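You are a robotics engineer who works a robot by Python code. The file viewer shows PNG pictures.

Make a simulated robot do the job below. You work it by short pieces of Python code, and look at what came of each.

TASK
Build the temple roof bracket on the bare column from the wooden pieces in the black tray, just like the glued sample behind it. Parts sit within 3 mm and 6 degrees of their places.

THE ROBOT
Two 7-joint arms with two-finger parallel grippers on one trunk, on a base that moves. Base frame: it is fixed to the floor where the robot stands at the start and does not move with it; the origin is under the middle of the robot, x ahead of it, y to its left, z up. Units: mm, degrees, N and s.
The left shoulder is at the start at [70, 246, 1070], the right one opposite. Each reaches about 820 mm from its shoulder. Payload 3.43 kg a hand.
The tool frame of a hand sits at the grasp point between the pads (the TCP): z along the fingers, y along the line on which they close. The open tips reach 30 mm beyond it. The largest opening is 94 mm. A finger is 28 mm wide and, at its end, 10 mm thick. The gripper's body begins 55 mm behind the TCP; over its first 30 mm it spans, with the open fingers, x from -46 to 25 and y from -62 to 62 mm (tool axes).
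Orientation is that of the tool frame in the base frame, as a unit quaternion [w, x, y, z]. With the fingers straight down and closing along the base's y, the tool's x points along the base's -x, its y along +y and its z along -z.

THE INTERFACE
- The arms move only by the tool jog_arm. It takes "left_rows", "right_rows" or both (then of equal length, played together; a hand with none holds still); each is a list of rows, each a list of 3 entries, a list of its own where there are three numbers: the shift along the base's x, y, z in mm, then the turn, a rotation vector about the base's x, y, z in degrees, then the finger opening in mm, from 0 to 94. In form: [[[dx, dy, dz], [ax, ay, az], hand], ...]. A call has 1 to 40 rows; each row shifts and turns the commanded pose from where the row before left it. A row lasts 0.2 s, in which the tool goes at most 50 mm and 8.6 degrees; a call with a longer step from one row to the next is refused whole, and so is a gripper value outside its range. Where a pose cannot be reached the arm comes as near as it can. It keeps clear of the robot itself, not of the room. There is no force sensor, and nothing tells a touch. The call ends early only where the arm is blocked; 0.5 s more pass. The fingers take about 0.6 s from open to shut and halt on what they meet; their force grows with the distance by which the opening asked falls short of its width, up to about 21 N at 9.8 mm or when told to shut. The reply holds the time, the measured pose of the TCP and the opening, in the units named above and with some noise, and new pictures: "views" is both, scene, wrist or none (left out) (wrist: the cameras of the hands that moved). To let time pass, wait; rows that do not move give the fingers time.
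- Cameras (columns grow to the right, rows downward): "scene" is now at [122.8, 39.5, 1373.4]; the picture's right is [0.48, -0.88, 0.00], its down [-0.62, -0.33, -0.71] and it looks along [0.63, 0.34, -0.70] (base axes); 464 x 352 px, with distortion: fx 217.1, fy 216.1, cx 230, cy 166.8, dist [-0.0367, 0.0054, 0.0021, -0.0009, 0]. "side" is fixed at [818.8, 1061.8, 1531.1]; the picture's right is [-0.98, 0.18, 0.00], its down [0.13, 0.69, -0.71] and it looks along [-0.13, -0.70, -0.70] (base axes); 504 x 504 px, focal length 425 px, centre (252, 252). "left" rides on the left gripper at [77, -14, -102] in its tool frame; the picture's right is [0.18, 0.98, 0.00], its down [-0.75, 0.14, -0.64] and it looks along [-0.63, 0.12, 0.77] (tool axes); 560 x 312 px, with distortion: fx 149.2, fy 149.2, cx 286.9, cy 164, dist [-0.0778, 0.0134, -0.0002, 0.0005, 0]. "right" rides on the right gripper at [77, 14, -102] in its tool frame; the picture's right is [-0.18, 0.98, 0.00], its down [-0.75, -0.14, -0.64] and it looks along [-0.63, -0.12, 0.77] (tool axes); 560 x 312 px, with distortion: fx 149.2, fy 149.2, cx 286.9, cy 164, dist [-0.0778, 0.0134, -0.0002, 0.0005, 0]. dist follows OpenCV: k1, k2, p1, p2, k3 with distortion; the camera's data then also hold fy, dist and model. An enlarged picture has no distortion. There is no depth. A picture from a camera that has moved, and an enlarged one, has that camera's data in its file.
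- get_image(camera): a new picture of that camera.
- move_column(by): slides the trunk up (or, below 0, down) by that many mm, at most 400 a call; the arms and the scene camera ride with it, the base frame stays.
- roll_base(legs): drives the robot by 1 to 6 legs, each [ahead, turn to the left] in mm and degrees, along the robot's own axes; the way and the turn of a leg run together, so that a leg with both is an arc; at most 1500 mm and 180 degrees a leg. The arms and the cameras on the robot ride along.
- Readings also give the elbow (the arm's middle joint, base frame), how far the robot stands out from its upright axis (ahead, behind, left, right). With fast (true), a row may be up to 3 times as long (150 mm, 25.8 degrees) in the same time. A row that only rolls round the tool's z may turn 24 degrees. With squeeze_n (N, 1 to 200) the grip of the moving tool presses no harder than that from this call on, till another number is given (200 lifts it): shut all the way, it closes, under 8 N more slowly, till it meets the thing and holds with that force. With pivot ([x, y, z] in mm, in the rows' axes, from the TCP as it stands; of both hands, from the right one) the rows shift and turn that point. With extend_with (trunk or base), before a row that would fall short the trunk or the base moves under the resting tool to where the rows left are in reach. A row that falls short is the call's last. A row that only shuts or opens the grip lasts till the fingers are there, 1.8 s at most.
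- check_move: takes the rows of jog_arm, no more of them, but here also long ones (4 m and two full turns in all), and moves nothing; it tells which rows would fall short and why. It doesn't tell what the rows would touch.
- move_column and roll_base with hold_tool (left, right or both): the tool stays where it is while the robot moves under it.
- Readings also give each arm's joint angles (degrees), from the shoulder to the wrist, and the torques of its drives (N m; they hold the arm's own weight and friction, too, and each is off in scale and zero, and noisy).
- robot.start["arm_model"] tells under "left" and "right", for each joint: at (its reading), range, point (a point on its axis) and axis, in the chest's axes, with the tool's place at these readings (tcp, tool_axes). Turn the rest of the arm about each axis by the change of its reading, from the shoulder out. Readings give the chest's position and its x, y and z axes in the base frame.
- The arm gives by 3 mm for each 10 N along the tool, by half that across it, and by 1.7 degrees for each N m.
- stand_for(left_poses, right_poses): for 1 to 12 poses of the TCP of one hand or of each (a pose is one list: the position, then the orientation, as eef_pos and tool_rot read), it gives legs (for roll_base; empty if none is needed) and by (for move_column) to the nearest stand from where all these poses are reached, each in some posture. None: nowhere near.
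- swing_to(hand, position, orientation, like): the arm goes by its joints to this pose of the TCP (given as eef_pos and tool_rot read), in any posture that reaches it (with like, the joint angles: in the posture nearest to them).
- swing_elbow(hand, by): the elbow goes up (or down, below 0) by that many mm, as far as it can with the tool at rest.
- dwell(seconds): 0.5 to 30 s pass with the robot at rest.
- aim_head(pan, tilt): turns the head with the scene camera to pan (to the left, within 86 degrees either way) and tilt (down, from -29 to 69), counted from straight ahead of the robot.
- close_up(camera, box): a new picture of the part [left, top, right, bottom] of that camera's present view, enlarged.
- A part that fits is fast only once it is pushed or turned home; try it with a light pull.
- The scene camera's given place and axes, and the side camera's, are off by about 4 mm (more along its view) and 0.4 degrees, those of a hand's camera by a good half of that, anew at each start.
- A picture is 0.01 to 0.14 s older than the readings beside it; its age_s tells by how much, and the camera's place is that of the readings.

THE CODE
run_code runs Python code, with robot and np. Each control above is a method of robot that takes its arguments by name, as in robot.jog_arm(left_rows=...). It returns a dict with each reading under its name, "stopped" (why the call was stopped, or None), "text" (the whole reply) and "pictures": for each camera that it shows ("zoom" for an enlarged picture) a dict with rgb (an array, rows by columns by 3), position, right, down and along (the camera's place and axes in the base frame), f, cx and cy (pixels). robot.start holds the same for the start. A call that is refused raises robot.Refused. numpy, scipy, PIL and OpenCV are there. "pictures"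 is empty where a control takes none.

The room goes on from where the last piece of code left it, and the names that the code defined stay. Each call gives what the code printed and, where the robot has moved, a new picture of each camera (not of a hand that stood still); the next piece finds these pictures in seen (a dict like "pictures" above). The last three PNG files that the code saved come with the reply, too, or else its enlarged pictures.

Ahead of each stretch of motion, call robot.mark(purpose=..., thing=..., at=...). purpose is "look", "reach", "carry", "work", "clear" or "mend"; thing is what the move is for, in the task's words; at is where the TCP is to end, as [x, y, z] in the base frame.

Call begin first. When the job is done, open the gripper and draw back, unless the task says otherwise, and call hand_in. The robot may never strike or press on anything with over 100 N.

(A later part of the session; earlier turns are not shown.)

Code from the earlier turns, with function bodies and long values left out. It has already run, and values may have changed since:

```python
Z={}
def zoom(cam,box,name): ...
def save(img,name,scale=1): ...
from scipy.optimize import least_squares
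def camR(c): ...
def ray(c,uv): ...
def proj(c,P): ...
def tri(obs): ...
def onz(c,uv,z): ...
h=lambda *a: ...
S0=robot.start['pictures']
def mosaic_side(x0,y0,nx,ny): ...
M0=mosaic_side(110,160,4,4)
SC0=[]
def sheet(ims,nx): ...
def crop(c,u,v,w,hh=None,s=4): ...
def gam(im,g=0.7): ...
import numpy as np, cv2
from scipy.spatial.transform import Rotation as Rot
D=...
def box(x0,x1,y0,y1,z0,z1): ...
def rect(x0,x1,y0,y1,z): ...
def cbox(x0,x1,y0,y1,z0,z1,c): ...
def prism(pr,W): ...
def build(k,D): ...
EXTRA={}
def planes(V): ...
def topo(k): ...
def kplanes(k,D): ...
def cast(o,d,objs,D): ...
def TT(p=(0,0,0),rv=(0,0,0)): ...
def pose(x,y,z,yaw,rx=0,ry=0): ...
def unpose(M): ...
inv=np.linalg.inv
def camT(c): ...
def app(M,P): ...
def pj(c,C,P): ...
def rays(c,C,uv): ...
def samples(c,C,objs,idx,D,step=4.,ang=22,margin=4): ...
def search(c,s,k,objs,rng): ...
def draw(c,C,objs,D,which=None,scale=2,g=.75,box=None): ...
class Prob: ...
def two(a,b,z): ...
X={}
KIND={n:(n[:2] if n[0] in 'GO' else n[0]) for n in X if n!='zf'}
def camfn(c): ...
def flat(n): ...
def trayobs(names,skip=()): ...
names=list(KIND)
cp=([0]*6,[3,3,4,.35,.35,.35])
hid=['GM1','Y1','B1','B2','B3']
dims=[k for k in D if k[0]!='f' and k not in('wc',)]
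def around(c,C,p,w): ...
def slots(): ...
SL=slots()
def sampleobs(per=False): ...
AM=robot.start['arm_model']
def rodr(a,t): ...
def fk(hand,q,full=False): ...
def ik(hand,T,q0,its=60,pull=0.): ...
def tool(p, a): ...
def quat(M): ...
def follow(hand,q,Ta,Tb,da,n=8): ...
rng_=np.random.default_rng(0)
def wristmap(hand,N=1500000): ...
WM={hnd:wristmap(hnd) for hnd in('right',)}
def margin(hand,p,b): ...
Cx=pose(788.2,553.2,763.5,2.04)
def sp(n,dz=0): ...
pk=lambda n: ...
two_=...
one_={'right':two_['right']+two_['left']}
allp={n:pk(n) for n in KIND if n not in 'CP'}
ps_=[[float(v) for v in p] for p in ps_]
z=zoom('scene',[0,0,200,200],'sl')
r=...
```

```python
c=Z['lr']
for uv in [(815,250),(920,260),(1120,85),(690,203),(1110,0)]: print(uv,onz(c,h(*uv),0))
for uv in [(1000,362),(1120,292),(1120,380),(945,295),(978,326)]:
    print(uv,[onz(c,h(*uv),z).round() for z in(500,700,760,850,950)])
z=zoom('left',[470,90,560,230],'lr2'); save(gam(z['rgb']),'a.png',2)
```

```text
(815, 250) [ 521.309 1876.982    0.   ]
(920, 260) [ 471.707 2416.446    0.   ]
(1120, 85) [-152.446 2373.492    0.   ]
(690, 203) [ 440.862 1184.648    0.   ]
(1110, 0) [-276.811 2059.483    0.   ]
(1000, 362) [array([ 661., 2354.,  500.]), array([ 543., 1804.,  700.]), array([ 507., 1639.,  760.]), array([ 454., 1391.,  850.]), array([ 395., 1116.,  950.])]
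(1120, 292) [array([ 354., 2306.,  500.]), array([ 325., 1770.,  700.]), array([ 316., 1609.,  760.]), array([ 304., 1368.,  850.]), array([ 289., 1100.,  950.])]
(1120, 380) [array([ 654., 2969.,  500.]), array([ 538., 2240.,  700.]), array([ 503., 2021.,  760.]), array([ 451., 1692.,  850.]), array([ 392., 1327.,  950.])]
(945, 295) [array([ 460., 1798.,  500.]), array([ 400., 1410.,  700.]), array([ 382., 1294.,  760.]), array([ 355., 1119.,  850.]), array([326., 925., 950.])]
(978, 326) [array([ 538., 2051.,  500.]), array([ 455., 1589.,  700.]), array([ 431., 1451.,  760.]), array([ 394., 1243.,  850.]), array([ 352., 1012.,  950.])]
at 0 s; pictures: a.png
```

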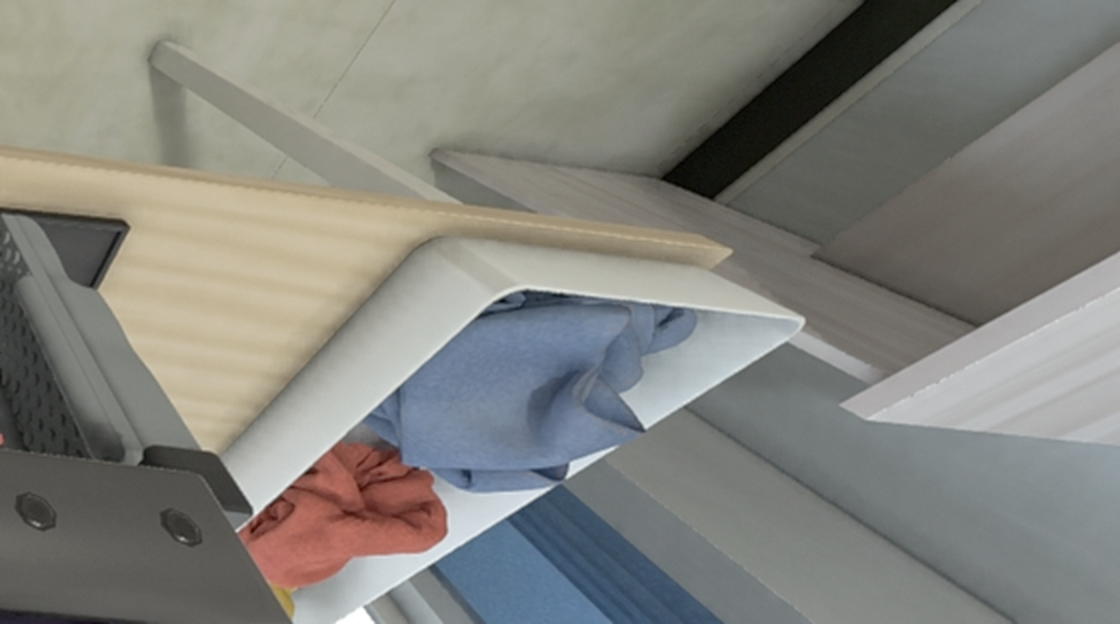

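```python
def zm(cam,box):
    z=robot.close_up(camera=cam,box=[float(b) for b in box])['pictures']['zoom'];z['cam']=cam;return z
G1=zm('side',[310,15,420,125]);G2=zm('side',[410,95,504,215]);G3=zm('scene',[235,125,385,260]);G4=zm('scene',[40,60,170,165])
def eefT(r,hand='right'):
    q=r[hand+'_tool_rot'];M=np.eye(4);M[:3,:3]=Rot.from_quat([q[1],q[2],q[3],q[0]]).as_matrix();M[:3,3]=r[hand+'_eef_pos'];return M
TR0=eefT(robot.start);TL0=eefT(robot.start,'left')
def grip_pieces(D,w):
    P=[]
    for s in(1,-1):
        P.append(box(-14,14,s*w/2,s*(w/2+10),5,30));P.append(box(-14,14,s*w/2,s*(w/2+15),-40,5))
    P.append(box(-46,25,-62,62,-85,-55));P.append(box(57,97,-6,34,-135,-100))
    return P
EXTRA['H']=lambda D:grip_pieces(D,94.)
ims=[draw(c,camfn(c)[0](X),[('H',TR0),('H',TL0)],D,scale=1.6) for c in(G1,G2,G3,G4)]
save(sheet(ims,2),'a.png')
```

```text
at 0 s; pictures: a.png
```

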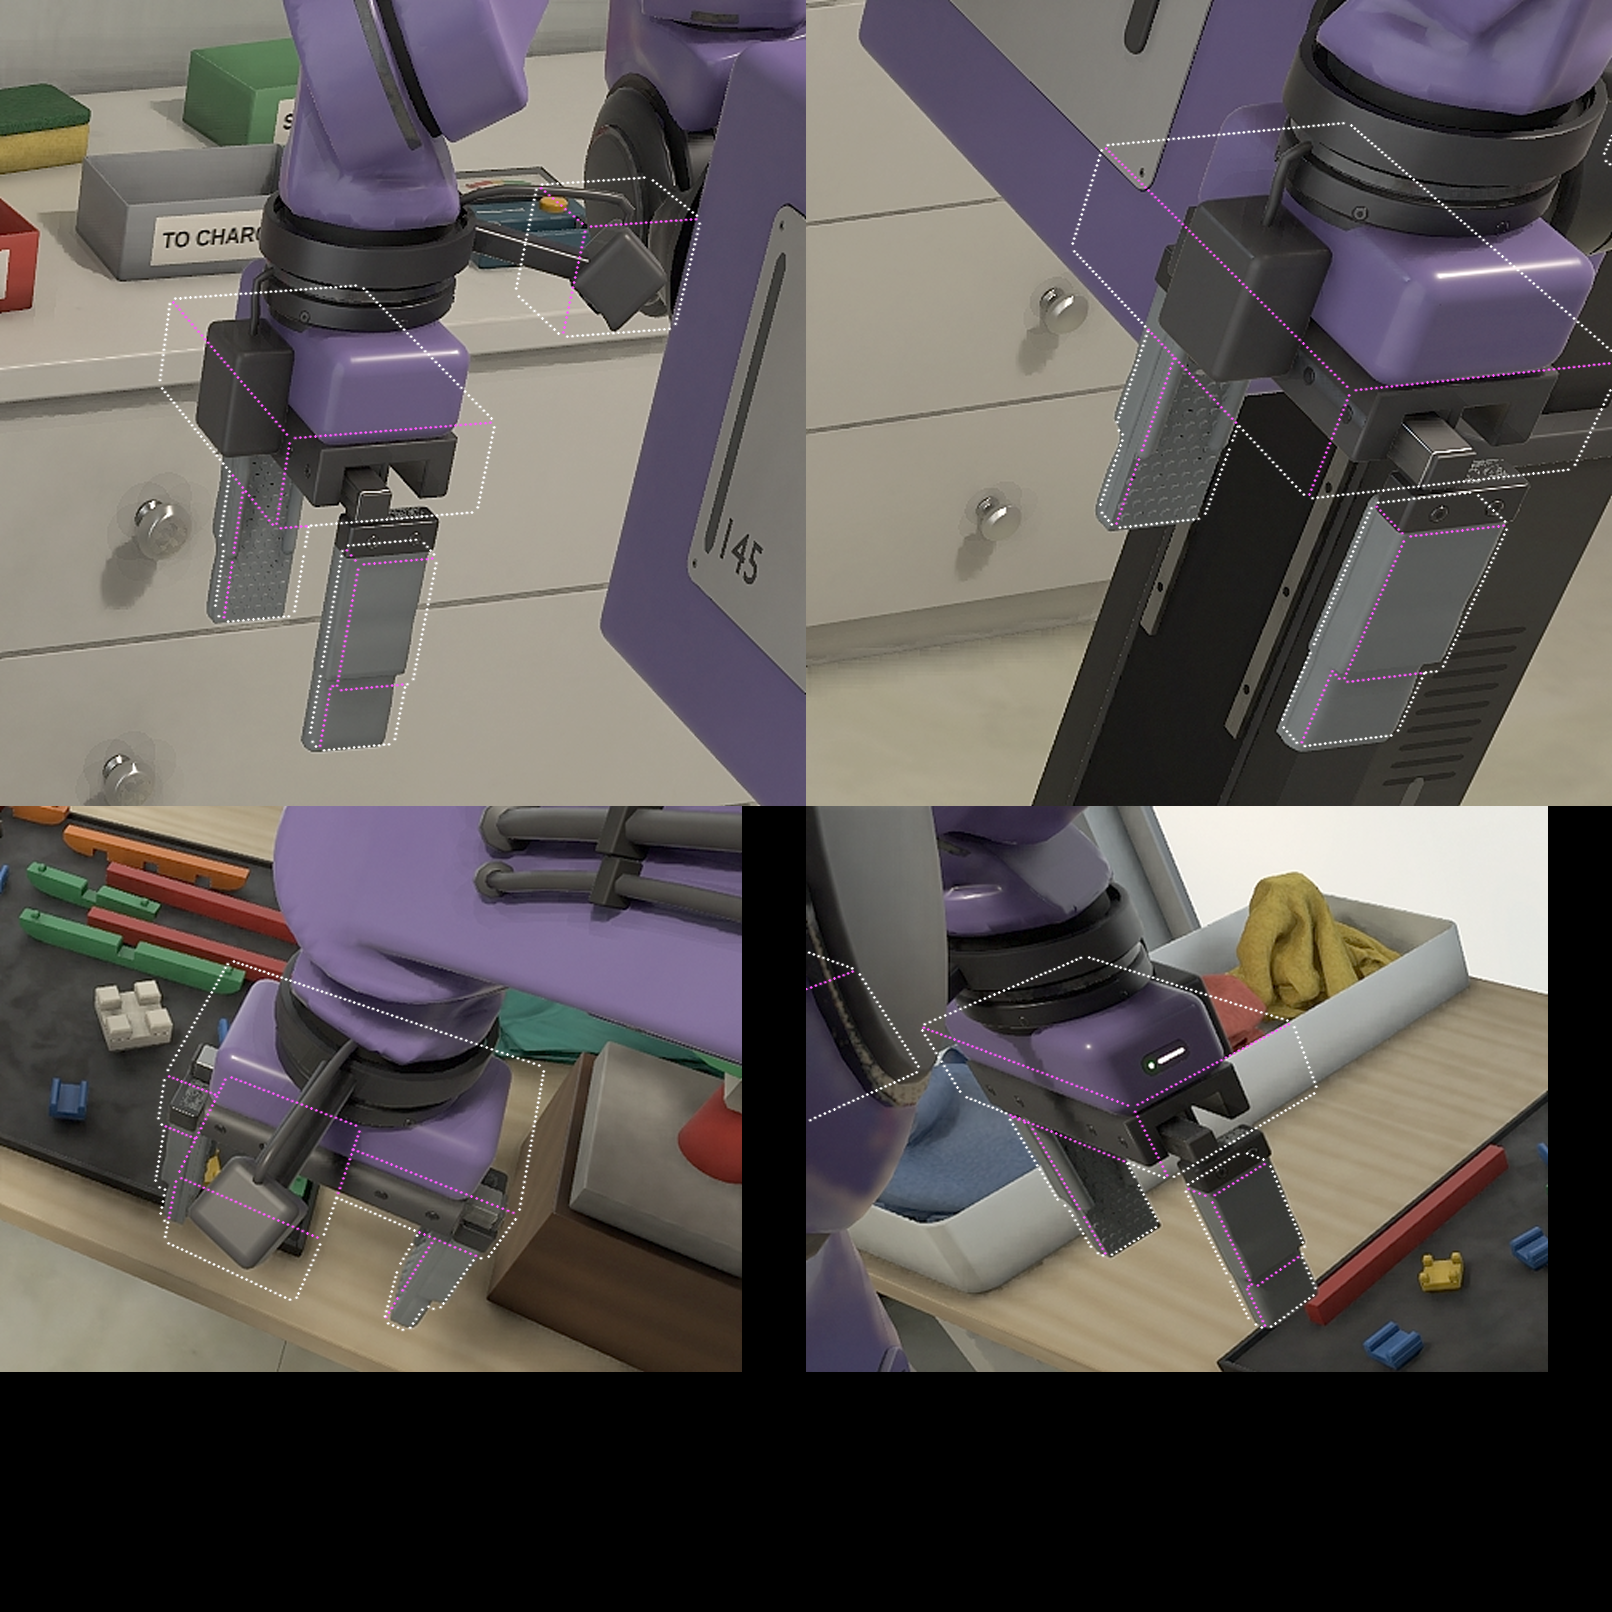

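```python
robot.mark(purpose='reach',thing='wooden pieces in the black tray',at=[620,757,1171])
r=robot.move_column(by=140);print(r['text'])
r=robot.roll_base(legs=[[0,65.7],[691,0],[0,-50.7]]);print(r['text'])
```

```text
time_s: 2.4
left_eef_pos: [333.9, 483.3, 1223.0]
left_tool_rot: [0.0, 0.001, 1.0, 0.001]
left_width: 94.3
left_joint angles: [167.9, -11.2, -52.7, 109.9, 42.2, -86.0, -32.1]
left_joint torques: [10.63, -5.89, -3.94, -5.94, -0.08, 0.22, -0.09]
left_elbow: [146.7, 211.4, 1487.2]
right_eef_pos: [357.0, 37.4, 1171.2]
right_tool_rot: [0.0, 0.0, 1.0, 0.0]
right_width: 94.0
right_joint angles: [168.3, -5.9, 46.1, 104.5, 15.9, -74.5, 69.3]
right_joint torques: [9.21, 8.41, 0.73, -7.83, 0.06, -0.08, 0.02]
right_elbow: [146.4, -195.5, 1484.1]
trunk travel left (down, up): [-790.0, 50.0]
robot x, y, heading: [0.1, -2.3, -0.2]
stands out: [414.0, 272.0, 545.0, 309.0]
chest position: [1.6, 0.1, 1209.6]
chest axes: [[1.0, 0.0, -0.0003], [0.0, 1.0, -0.0003], [0.0003, 0.0003, 1.0]]
head pan, tilt: [28.4, 44.5]
time_s: 11.7
left_eef_pos: [484.8, 1178.4, 1224.7]
left_tool_rot: [0.0, -0.129, 0.992, 0.0]
left_width: 94.3
left_joint angles: [168.0, -11.1, -52.7, 109.9, 42.0, -85.9, -32.1]
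left_joint torques: [9.51, -4.73, -4.0, -5.78, -0.12, 0.3, -0.1]
left_elbow: [375.0, 866.3, 1488.1]
right_eef_pos: [623.8, 751.6, 1170.5]
right_tool_rot: [-0.001, -0.13, 0.991, 0.0]
right_width: 94.0
right_joint angles: [168.5, -5.8, 46.1, 104.6, 16.0, -74.7, 69.3]
right_joint torques: [8.72, 8.16, 0.5, -7.57, 0.01, 0.01, 0.01]
right_elbow: [478.9, 474.1, 1486.6]
trunk travel left (down, up): [-789.0, 51.0]
robot x, y, heading: [286.8, 626.3, 15.0]
stands out: [414.0, 272.0, 545.0, 309.0]
chest position: [289.6, 624.3, 1209.5]
chest axes: [[0.9662, 0.2577, -0.0002], [-0.2577, 0.9662, 0.0002], [0.0003, -0.0002, 1.0]]
head pan, tilt: [28.4, 44.5]
at 12 s; pictures: scene, right, left, side
```

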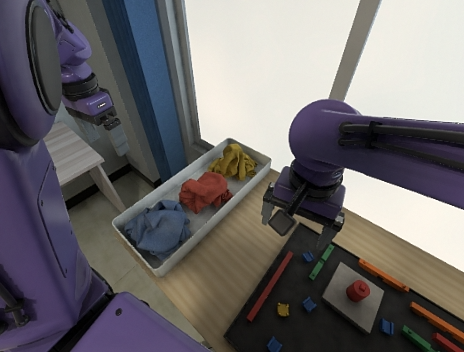

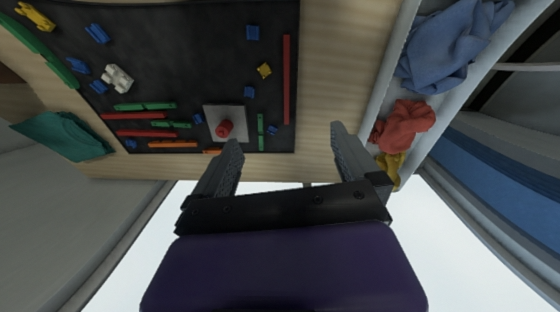

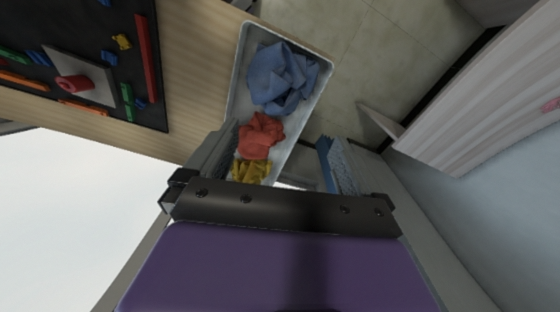

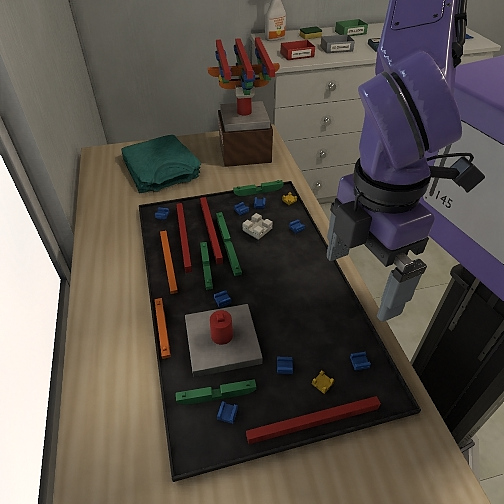

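```python
def chestT(r):
    M=np.eye(4);u,s,v=np.linalg.svd(np.array(r['chest axes']).T);M[:3,:3]=u@v;M[:3,3]=r['chest position'];return M
def rel(A,B):
    M=inv(A)@B;return np.r_[M[:3,3],np.degrees(Rot.from_matrix(M[:3,:3]).as_rotvec())]
print('cam in tool',rel(TR0,camT(S0['right'])),rel(eefT(r),camT(seen['right'])))
FK0=chestT(robot.start)@fk('right',robot.start['right_joint angles']);FK1=chestT(r)@fk('right',r['right_joint angles'])
print('cam in fk  ',rel(FK0,camT(S0['right'])),rel(FK1,camT(seen['right'])))
robot.mark(purpose='look',thing='bare column and the pieces in the tray',at=[623.8,751.6,1170.5])
r=robot.aim_head(pan=-36,tilt=58);print(r['text'])
c=robot.get_image(camera='right')['pictures']['right'];print(c['position'],rel(eefT(r),camT(c)))
print(repr(c['along']),r['right_tool_rot'],r['right_eef_pos'])
```

```text
cam in tool [  76.9     15.    -101.6    -28.968  -34.822   96.137] [  78.422   14.49  -103.841  -29.12   -35.049   95.969]
cam in fk   [  77.914   15.394 -101.791  -28.975  -34.821   96.188] [  78.753   15.598 -102.528  -29.047  -34.905   96.024]
time_s: 13.5
left_eef_pos: [484.6, 1178.7, 1224.5]
left_tool_rot: [0.0, -0.129, 0.992, 0.0]
left_width: 94.3
left_joint angles: [168.0, -11.1, -52.7, 109.9, 42.0, -85.9, -32.1]
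left_joint torques: [9.87, -5.45, -4.07, -5.71, -0.09, 0.28, -0.13]
left_elbow: [375.0, 866.3, 1488.1]
right_eef_pos: [623.5, 751.9, 1170.6]
right_tool_rot: [-0.001, -0.13, 0.991, 0.0]
right_width: 94.0
right_joint angles: [168.4, -5.8, 46.1, 104.6, 16.0, -74.7, 69.3]
right_joint torques: [8.53, 7.73, 0.65, -7.57, 0.0, 0.01, 0.0]
right_elbow: [478.9, 474.1, 1486.6]
trunk travel left (down, up): [-789.0, 51.0]
robot x, y, heading: [286.8, 626.3, 15.0]
stands out: [413.0, 272.0, 546.0, 309.0]
chest position: [289.3, 624.7, 1209.5]
chest axes: [[0.9662, 0.2577, -0.0001], [-0.2577, 0.9662, -0.0001], [0.0001, 0.0001, 1.0]]
head pan, tilt: [-35.9, 58.1]
[ 544.3  745.7 1274.5] [  78.325   14.464 -103.741  -29.104  -35.063   95.962]
array([ 0.641,  0.049, -0.766]) [-0.001, -0.13, 0.991, 0.0] [623.5, 751.9, 1170.6]
at 13 s; pictures: scene, side
```

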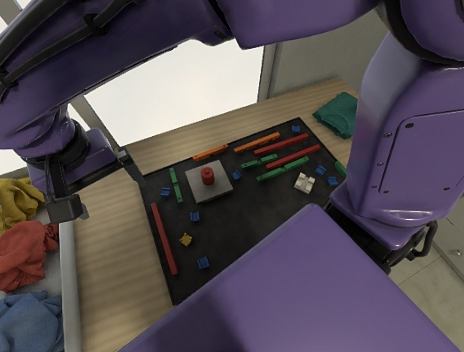

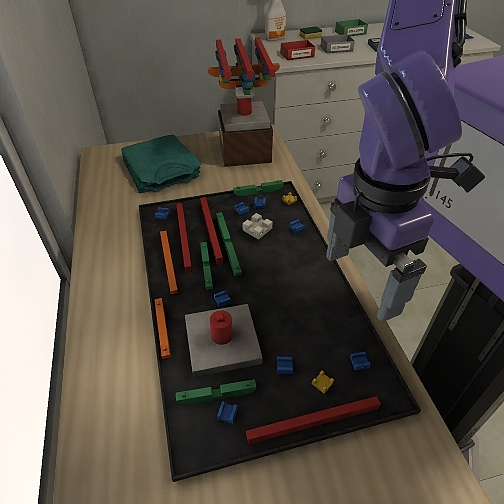

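```python
BASE={'side':S0['side'],'right':S0['right'],'left':S0['left'],'scene':S0['scene']}
SZ={'side':(504,504),'right':(560,312),'left':(560,312),'scene':(464,352)}
DIST={k:np.array(BASE[k].get('dist',np.zeros(5)),float) for k in BASE}
def rawpix(cam,C,P):
    b=BASE[cam];Q=(np.atleast_2d(P)-C[:3,3])@C[:3,:3];x=Q[:,0]/Q[:,2];y=Q[:,1]/Q[:,2];r2=x*x+y*y;k1,k2,p1,p2,k3=DIST[cam]
    f=1+k1*r2+k2*r2*r2
    return np.c_[(x*f+2*p1*x*y+p2*(r2+2*x*x))*b['f']+b['cx'],(y*f+p1*(r2+2*y*y)+2*p2*x*y)*b.get('fy',b['f'])+b['cy']]
def shoot(cam,C,P,pad=1.15,maxz=6.):
    u=rawpix(cam,C,P);W,H=SZ[cam];lo=np.maximum(u.min(0),0);hi=np.minimum(u.max(0),[W,H]);m=(lo+hi)/2
    s=min(1,max(((hi-lo)*pad/[W,H]).max(),1/maxz));w=np.array([W,H])*s
    lo=np.clip(m-w/2,0,np.array([W,H])-w)
    return zm(cam,[*lo,*(lo+w)])
def verts(k,M): return app(M,np.concatenate(build(k,D)))
def tv(ns): return np.concatenate([verts(KIND[n],flat(n)(X)) for n in ns])
CR=camT(c);CS=camT(seen['scene']);CL=camT(seen['left']) if 'left' in seen else camT(robot.get_image(camera='left')['pictures']['left'])
groups=[['W','B2','B3','B4'],['GL','GS','R2'],['R1','OL','B1'],['C','P','B5','OS'],['GM2','B8','B6'],['R3','Y2','B7']]
P1r=[shoot('right',CR,tv(g)) for g in groups];P1s=[shoot('scene',CS,tv(g)) for g in groups]
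F1=[zm('right',[175,125,265,200]),zm('right',[310,110,400,185])]
Cside=camfn(M0)[0](X)
P1d=[shoot('side',Cside,tv(g)) for g in [['W','B2','B3','B4','Y1'],['GM1','B2','B3'],['GL','GS'],['R2','R1','B1'],['OL','GS'],['C','P','B5'],['OS','C'],['GM2','B8'],['B6','Y2'],['R3','Y2','B7']]]
R1_=r
save(sheet([p['rgb'] for p in P1r],3),'a.png');save(sheet([p['rgb'] for p in P1s],3),'b.png')
save(gam(sheet([draw(p,CR,[('H',eefT(r))],D,scale=2,g=1) for p in F1],1)),'c.png')
print([p['f'] for p in P1r+P1s+P1d])
```

```text
[484.7, 646.1, 736.4, 735.9, 580.6, 353.8, 1257.5, 1089.0, 1162.3, 1067.4, 1200.0, 883.9, 2548.5, 2548.5, 2402.6, 2452.1, 2548.5, 2121.6, 2383.9, 2309.3, 2548.5, 1385.6]
at 13 s; pictures: a.png, b.png, c.png
```

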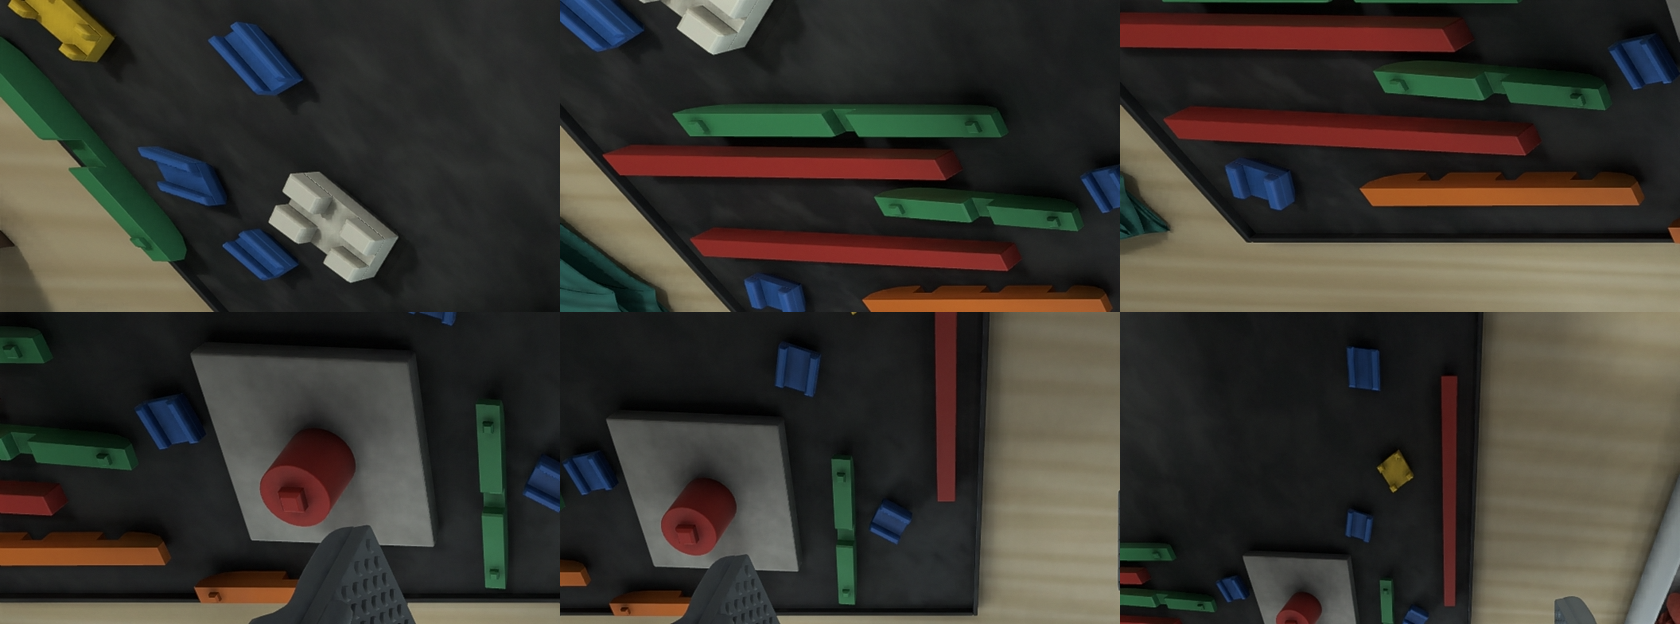

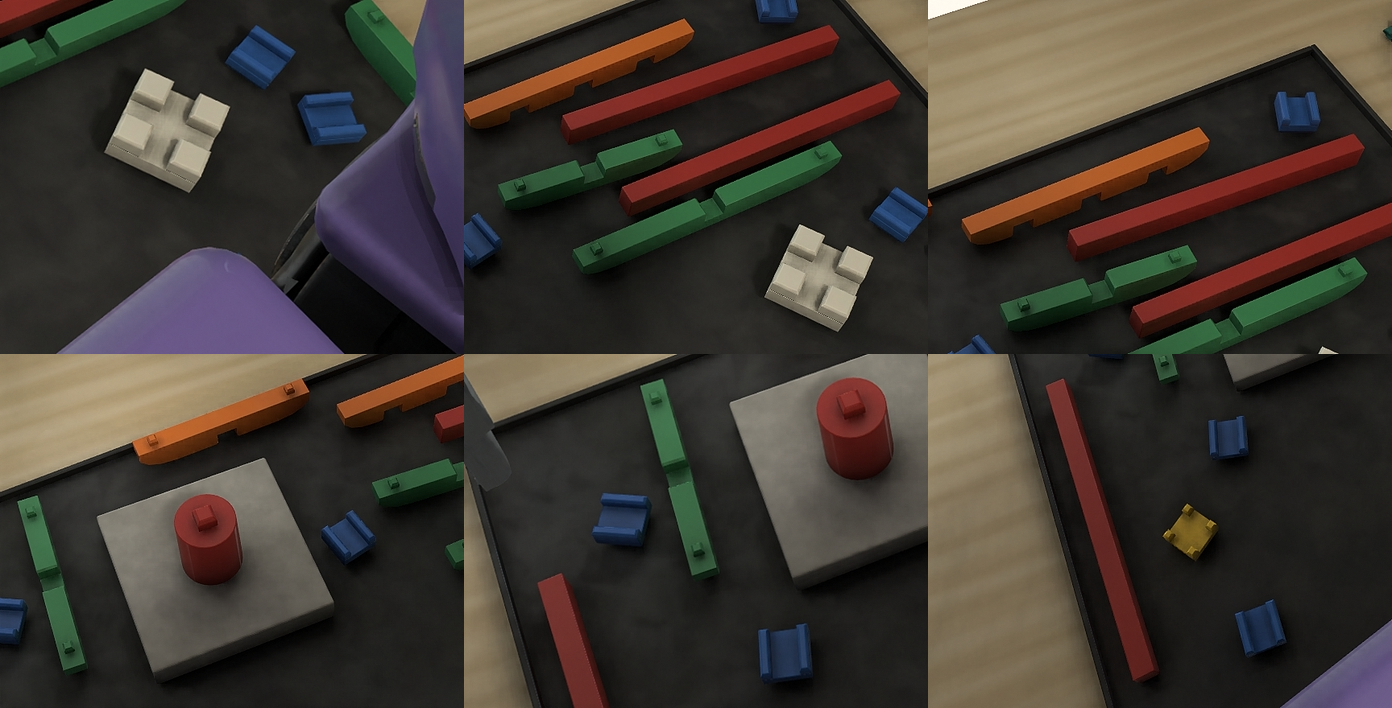

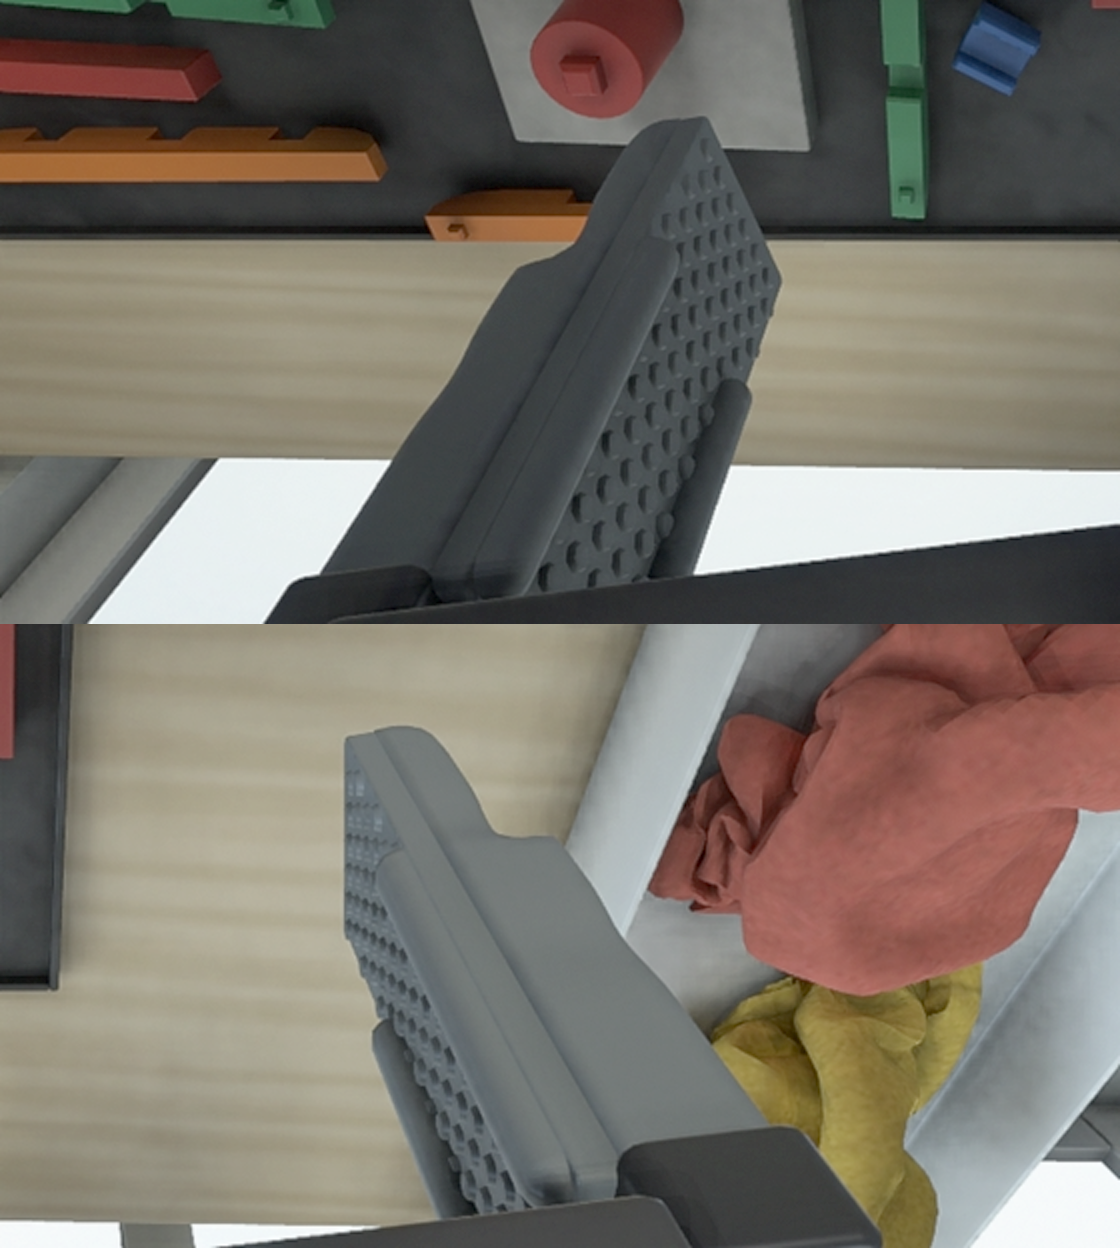

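```python
def fingers(w):
    P=[]
    for s in(1,-1):
        P.append(box(-14,14,s*w/2,s*(w/2+10),5,30));P.append(box(-14,14,s*w/2,s*(w/2+15),-55,5))
    return P
def Hk(w):
    k='H%.1f'%w;EXTRA[k]=lambda D,w=w:fingers(w);return k
EXTRA['Hb']=lambda D:[box(-24,24,-49,49,-108,-55),box(-46,-24,-16,16,-108,-62),np.array([[38*np.cos(t),38*np.sin(t),z] for z in(-108,-230) for t in np.arange(12)*np.pi/6])]
EXTRA['Hc']=lambda D:[box(72,102,0,30,-128,-98)]
def camf(c,n):
    T0=camT(c);X.setdefault(n,np.zeros(6))
    return (lambda X:T0@TT(X[n][:3],X[n][3:])),[n]
Tr1=eefT(R1_)
hob=[(Hk(94),lambda X:Tr1,[],0),('Hb',lambda X:Tr1,[],0)]
vr=[(c,*camf(c,'r1'),trayobs(names)+hob) for c in P1r];vs=[(c,*camf(c,'scene1'),trayobs(names,['GM1','B4','Y1'])) for c in P1s]
vd=[(c,*camf(c,'side'),trayobs(names)) for c in P1d]
vo=[(c,*camf(c,'scene'),trayobs(names,hid+['R1','R2'])) for c in (SC0[0],SC0[1],SC0[2],SC0[3],SC0[4],SC0[5])]
Prob(X,['r1'],vr,{'r1':cp}).run([12,8,6,4],silonly=True);Prob(X,['scene1'],vs,{'scene1':cp}).run([12,8,6,4],silonly=True)
print(X['r1'],X['scene1'])
pri=dict(side=([0]*6,[4,4,5,.4,.4,.4]),scene=([0]*6,[4,4,5,.4,.4,.4]),scene1=cp,r1=([0]*6,[2,2,2,.25,.25,.25]))
pr=Prob(X,names+['side','scene','scene1','r1','zf'],vd+vr+vs+vo,pri)
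pr.run([4,3,2.5])
for n in X: print(n,X[n],pr.sd.get(n))
import collections
for a,b,nm in((0,10,'side'),(10,16,'r'),(16,22,'sc1'),(22,28,'sc0')):
    print(nm,np.median(np.abs(np.concatenate([x[2]['r'] for x in pr.A if a<=x[0]<b]))))
D2=dict(D)
pri2=dict(pri);pri2.update({'D'+k:(D[k],.7) for k in dims})
Xs={k:v.copy() for k,v in X.items()}
p3=Prob(X,names+['side','scene','scene1','r1','zf'],vd+vr+vs+vo,pri2,dims);p3.run([2.5,2.5])
print({k:round(float(v),2) for k,v in D.items()},X['zf'])
Dfit=dict(D);D.update(D2);X.update(Xs)
CRc=vr[0][1](X)
save(gam(sheet([draw(p,CR,[(Hk(94),Tr1)],D,scale=2,g=1) for p in F1],1)),'c.png')
```

```text
[ 3.407  0.133 -0.639  0.024 -0.119 -0.022] [ 0.215 -2.741  0.086 -0.182 -0.203  0.116]
GM1 [ 611.137   49.229 -175.662] [2.124 1.509 0.153]
GL [734.345 268.222  94.137] [1.781 1.589 0.14 ]
GS [798.019 339.047  89.233] [1.692 1.653 0.141]
GM2 [814.866 670.165 179.924] [1.481 1.67  0.141]
OL [888.081 306.749  94.558] [1.733 1.765 0.14 ]
OS [910.276 503.785  94.117] [1.541 1.794 0.142]
R1 [845.001 214.621  91.151] [1.857 1.712 0.139]
R2 [771.436 199.661  93.47 ] [1.879 1.628 0.139]
R3 [ 647.202  753.467 -175.637] [1.492 1.518 0.14 ]
B1 [897.506 114.693 158.121] [2.015 1.784 0.372]
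B2 [ 676.82   134.613 -155.055] [1.98  1.545 0.28 ]
B3 [620.938 117.705  74.182] [2.007 1.511 0.291]
B4 [ 542.801  236.371 -158.423] [1.826 1.476 0.272]
B5 [ 772.793  447.456 -165.017] [1.582 1.624 0.206]
B6 [673.825 637.611 167.434] [1.483 1.535 0.231]
B7 [523.278 655.924 179.133] [1.482 1.469 0.399]
B8 [799.693 712.463  64.229] [1.483 1.654 0.225]
Y1 [ 532.254  114.736 -150.427] [2.014 1.48  0.331]
Y2 [ 610.178  686.491 -143.785] [1.479 1.497 0.213]
W [ 648.845  225.832 -140.96 ] [1.84  1.522 0.151]
C [787.981 551.756   1.6  ] [1.51  1.639 0.762]
zf [762.107] [1.54]
P [788.094 551.389   2.048] [1.512 1.64  0.145]
side [-0.475 -0.3    1.617 -0.204 -0.004  0.015] [1.824 1.567 1.58  0.014 0.1   0.098]
scene [ 0.769  1.049 -0.973 -0.174 -0.129  0.103] [2.114 1.64  1.699 0.019 0.1   0.098]
left [0. 0. 0. 0. 0. 0.] None
right [0. 0. 0. 0. 0. 0.] None
S [ 612.28  -182.825  879.145   -1.651] None
r1 [ 1.688 -0.445 -0.256  0.059 -0.07   0.016] [1.47  1.46  1.555 0.02  0.091 0.107]
scene1 [ 1.685 -2.387  1.246 -0.2   -0.217  0.128] [1.494 1.47  1.572 0.024 0.078 0.118]
side 0.24424555386963312
r 0.21110390567423212
sc1 0.22446514624523273
sc0 0.2889770262601574
{'W': 15.98, 'H': 23.37, 'nw': 8.56, 'nd': 12.05, 'nc': 1.35, 'e0': 9.9, 'd1': 6.09, 'h1': 7.04, 'd2': 14.9, 'h2': 2.22, 'd3': 27.59, 'L_GS': 150.18, 'L_GM': 150.05, 'L_GL': 230.28, 'L_OS': 150.04, 'L_OL': 210.17, 'p_GS': 60.07, 'p_GM': 60.08, 'p_GL': 100.17, 'p_OS': 60.09, 'q': 3.53, 'qh': 5.75, 'qc': 1.45, 'RL': 250.02, 'RW': 15.86, 'RH': 21.12, 'ba': 15.05, 'bb': 15.04, 'bt': 4.0, 'bz1': 6.83, 'bz2': 13.63, 'bz3': 21.48, 'bs': 8.53, 'bc': 1.45, 'wa': 28.2, 'wt': 6.83, 'wz1': 10.88, 'wz2': 23.62, 'wz3': 35.31, 'ws': 8.42, 'wc': 1.5, 'cr': 22.04, 'ch': 79.5, 'cq': 7.03, 'cqh': 9.88, 'cqc': 2.31, 'pa': 69.92, 'ph': 22.17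, 'fw': 14.0, 'ft': 10.0, 'fz': 30.0} [763.625]
at 13 s; pictures: c.png
```

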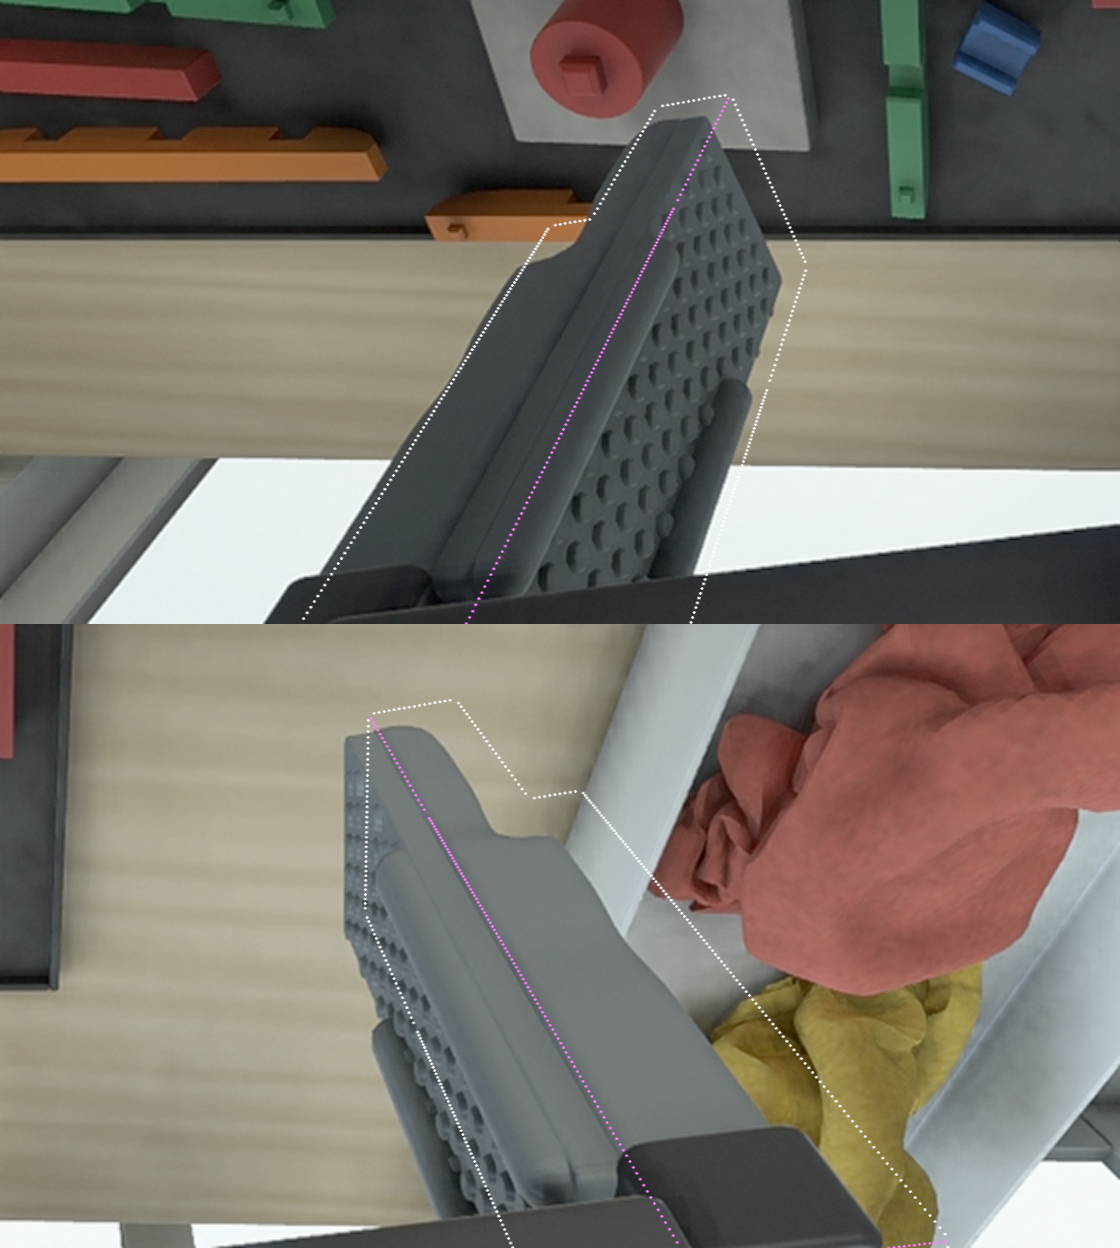

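```python
Cside=camf(M0,'side')[0](X);Cscn=vs[0][1](X)
tipA=app(Tr1,box(-14,14,-62,-47,0,30));tipB=app(Tr1,box(-14,14,47,62,0,30))
FS=[shoot('side',Cside,tipA),shoot('side',Cside,tipB),shoot('scene',Cscn,tipA),shoot('scene',Cscn,tipB)]
ims=[draw(p,C,[(Hk(94),Tr1)],D,scale=1.5,g=.7) for p,C in zip(FS,(Cside,Cside,Cscn,Cscn))]
save(sheet(ims,2),'a.png')
# pad corners in the hand camera
obs=[(F1[0],(709/2,116/2),(14,-47,30)),(F1[0],(783/2,280/2),(-14,-47,30)),(F1[1],(345/2,112/2),(14,47,30)),(F1[1],(345/2,315/2),(-14,47,30))]
HE0=inv(Tr1)@CRc
def f(p,show=False):
    C=HE0@TT(p[:3],p[3:6]);return np.r_[np.concatenate([pj(c,C,np.array([[P[0]/14*p[6],P[1],P[2]]]))[0]-u for c,u,P in obs]),p[3:6]/.15,(p[6]-14)/1]
s=least_squares(f,np.r_[np.zeros(6),14]);print(s.x,s.fun)
HE=HE0@TT(s.x[:3],s.x[3:6]);print('HE0',rel(np.eye(4),HE0),'HE',rel(np.eye(4),HE))
Tv=CRc@inv(HE);print(Tv[:3,3],Tr1[:3,3])
ims=[draw(p,C,[(Hk(94),Tv)],D,scale=1.5,g=.7) for p,C in zip(FS,(Cside,Cside,Cscn,Cscn))]
save(sheet(ims,2),'b.png')
```

```text
[ 1.458 -2.191  0.714 -0.006  0.009 -0.199 13.942] [-0.948 -0.77   1.234  2.182  0.173  1.031 -0.358 -2.396 -0.043  0.059 -1.329 -0.058]
HE0 [  78.512   16.217 -103.65   -29.011  -35.06    96.015] HE [  79.439   17.872 -101.691  -28.947  -35.092   95.822]
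[ 624.808  750.53  1172.541] [ 623.5  751.9 1170.6]
at 13 s; pictures: a.png, b.png
```

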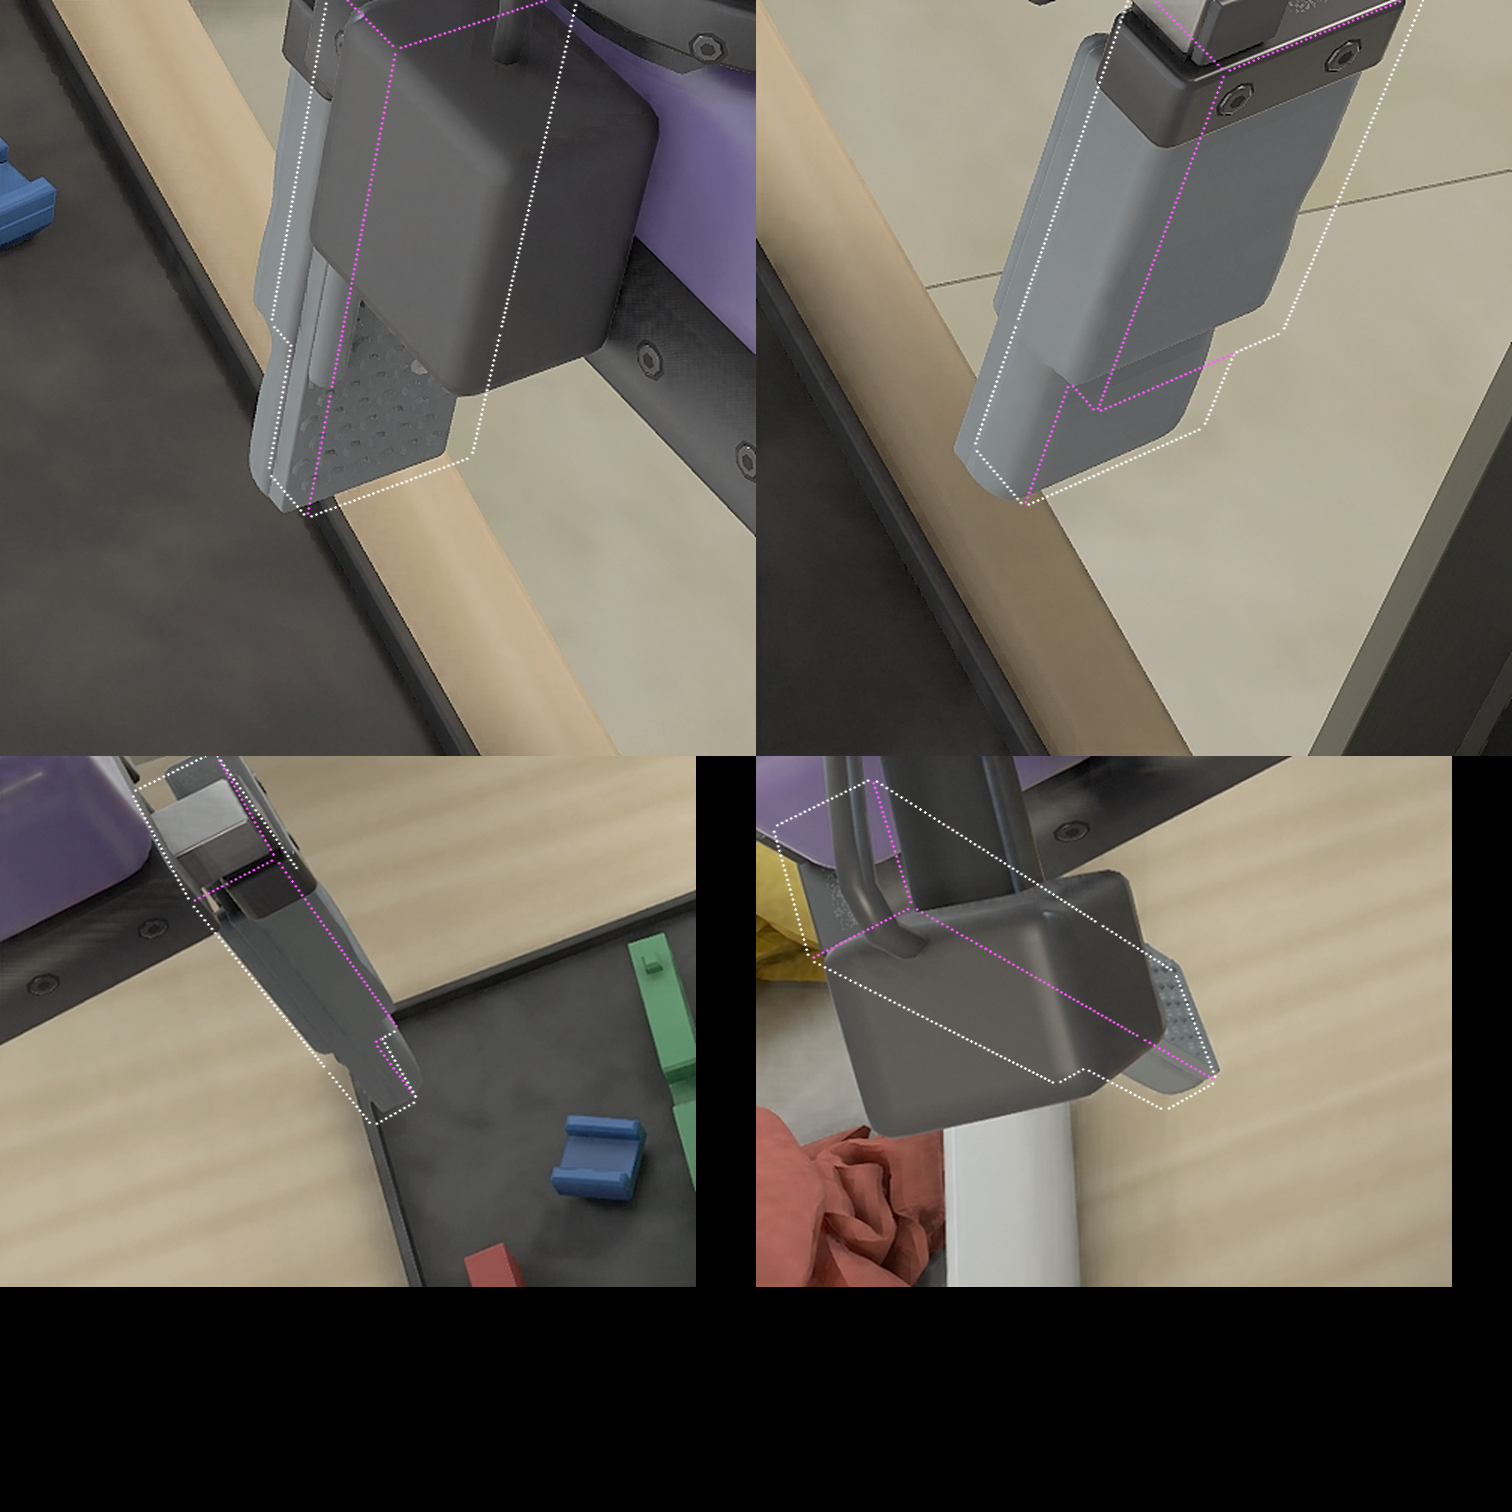

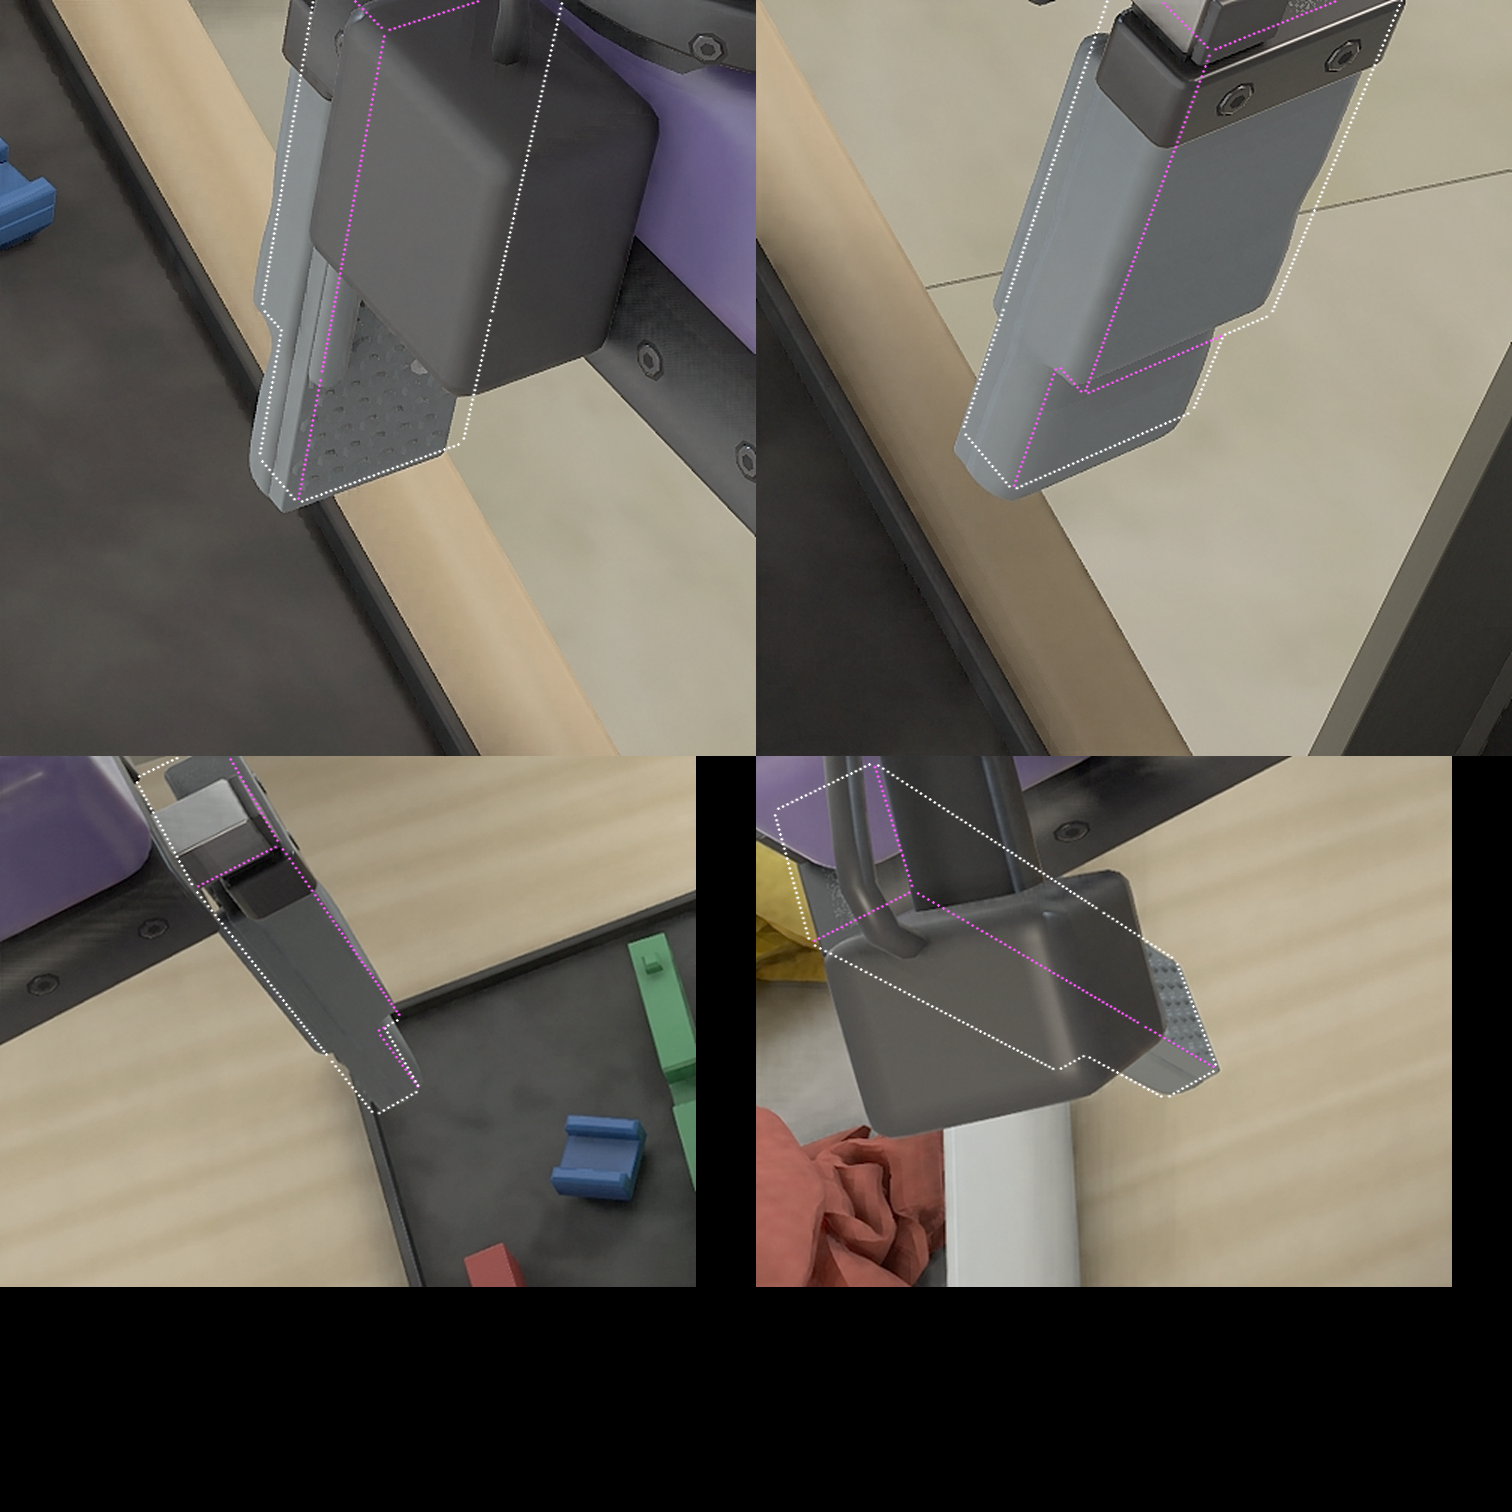

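```python
def triC(obs):
    A=np.zeros((3,3));b=np.zeros(3);rs=[]
    for c,C,uv in obs:
        o=C[:3,3];d=rays(c,C,np.array([uv],float))[0];M=np.eye(3)-np.outer(d,d);w=(c['f']/np.linalg.norm(o-Tr1[:3,3]))**2;A+=w*M;b+=w*M@o;rs.append((o,M))
    p=np.linalg.solve(A,b);return p,np.array([np.linalg.norm(M@(p-o)) for o,M in rs])
u=lambda a,b,s=1.5:np.array([a,b])/s
cor={'A-':[(FS[0],Cside,u(288,512)),(F1[0],CRc,u(783,280,2))],'A+':[(FS[0],Cside,u(446,452)),(F1[0],CRc,u(709,116,2))],
'B-':[(FS[1],Cside,u(954-756,452)),(F1[1],CRc,u(345,315,2))],'B+':[(FS[3],Cscn,u(1219-756,1073-756)),(F1[1],CRc,u(345,112,2))]}
Q={}
for n,o in cor.items():
    p,e=triC(o);Q[n]=app(inv(Tr1),p);print(n,Q[n],e)
```

```text
A- [-15.466 -49.672  30.481] [0.129 0.157]
A+ [ 11.653 -49.737  30.542] [0.119 0.145]
B- [-16.913  46.221  29.866] [0.33  0.402]
B+ [12.013 46.068 30.473] [0.334 0.145]
at 13 s; pictures: none, as the robot has not moved
```

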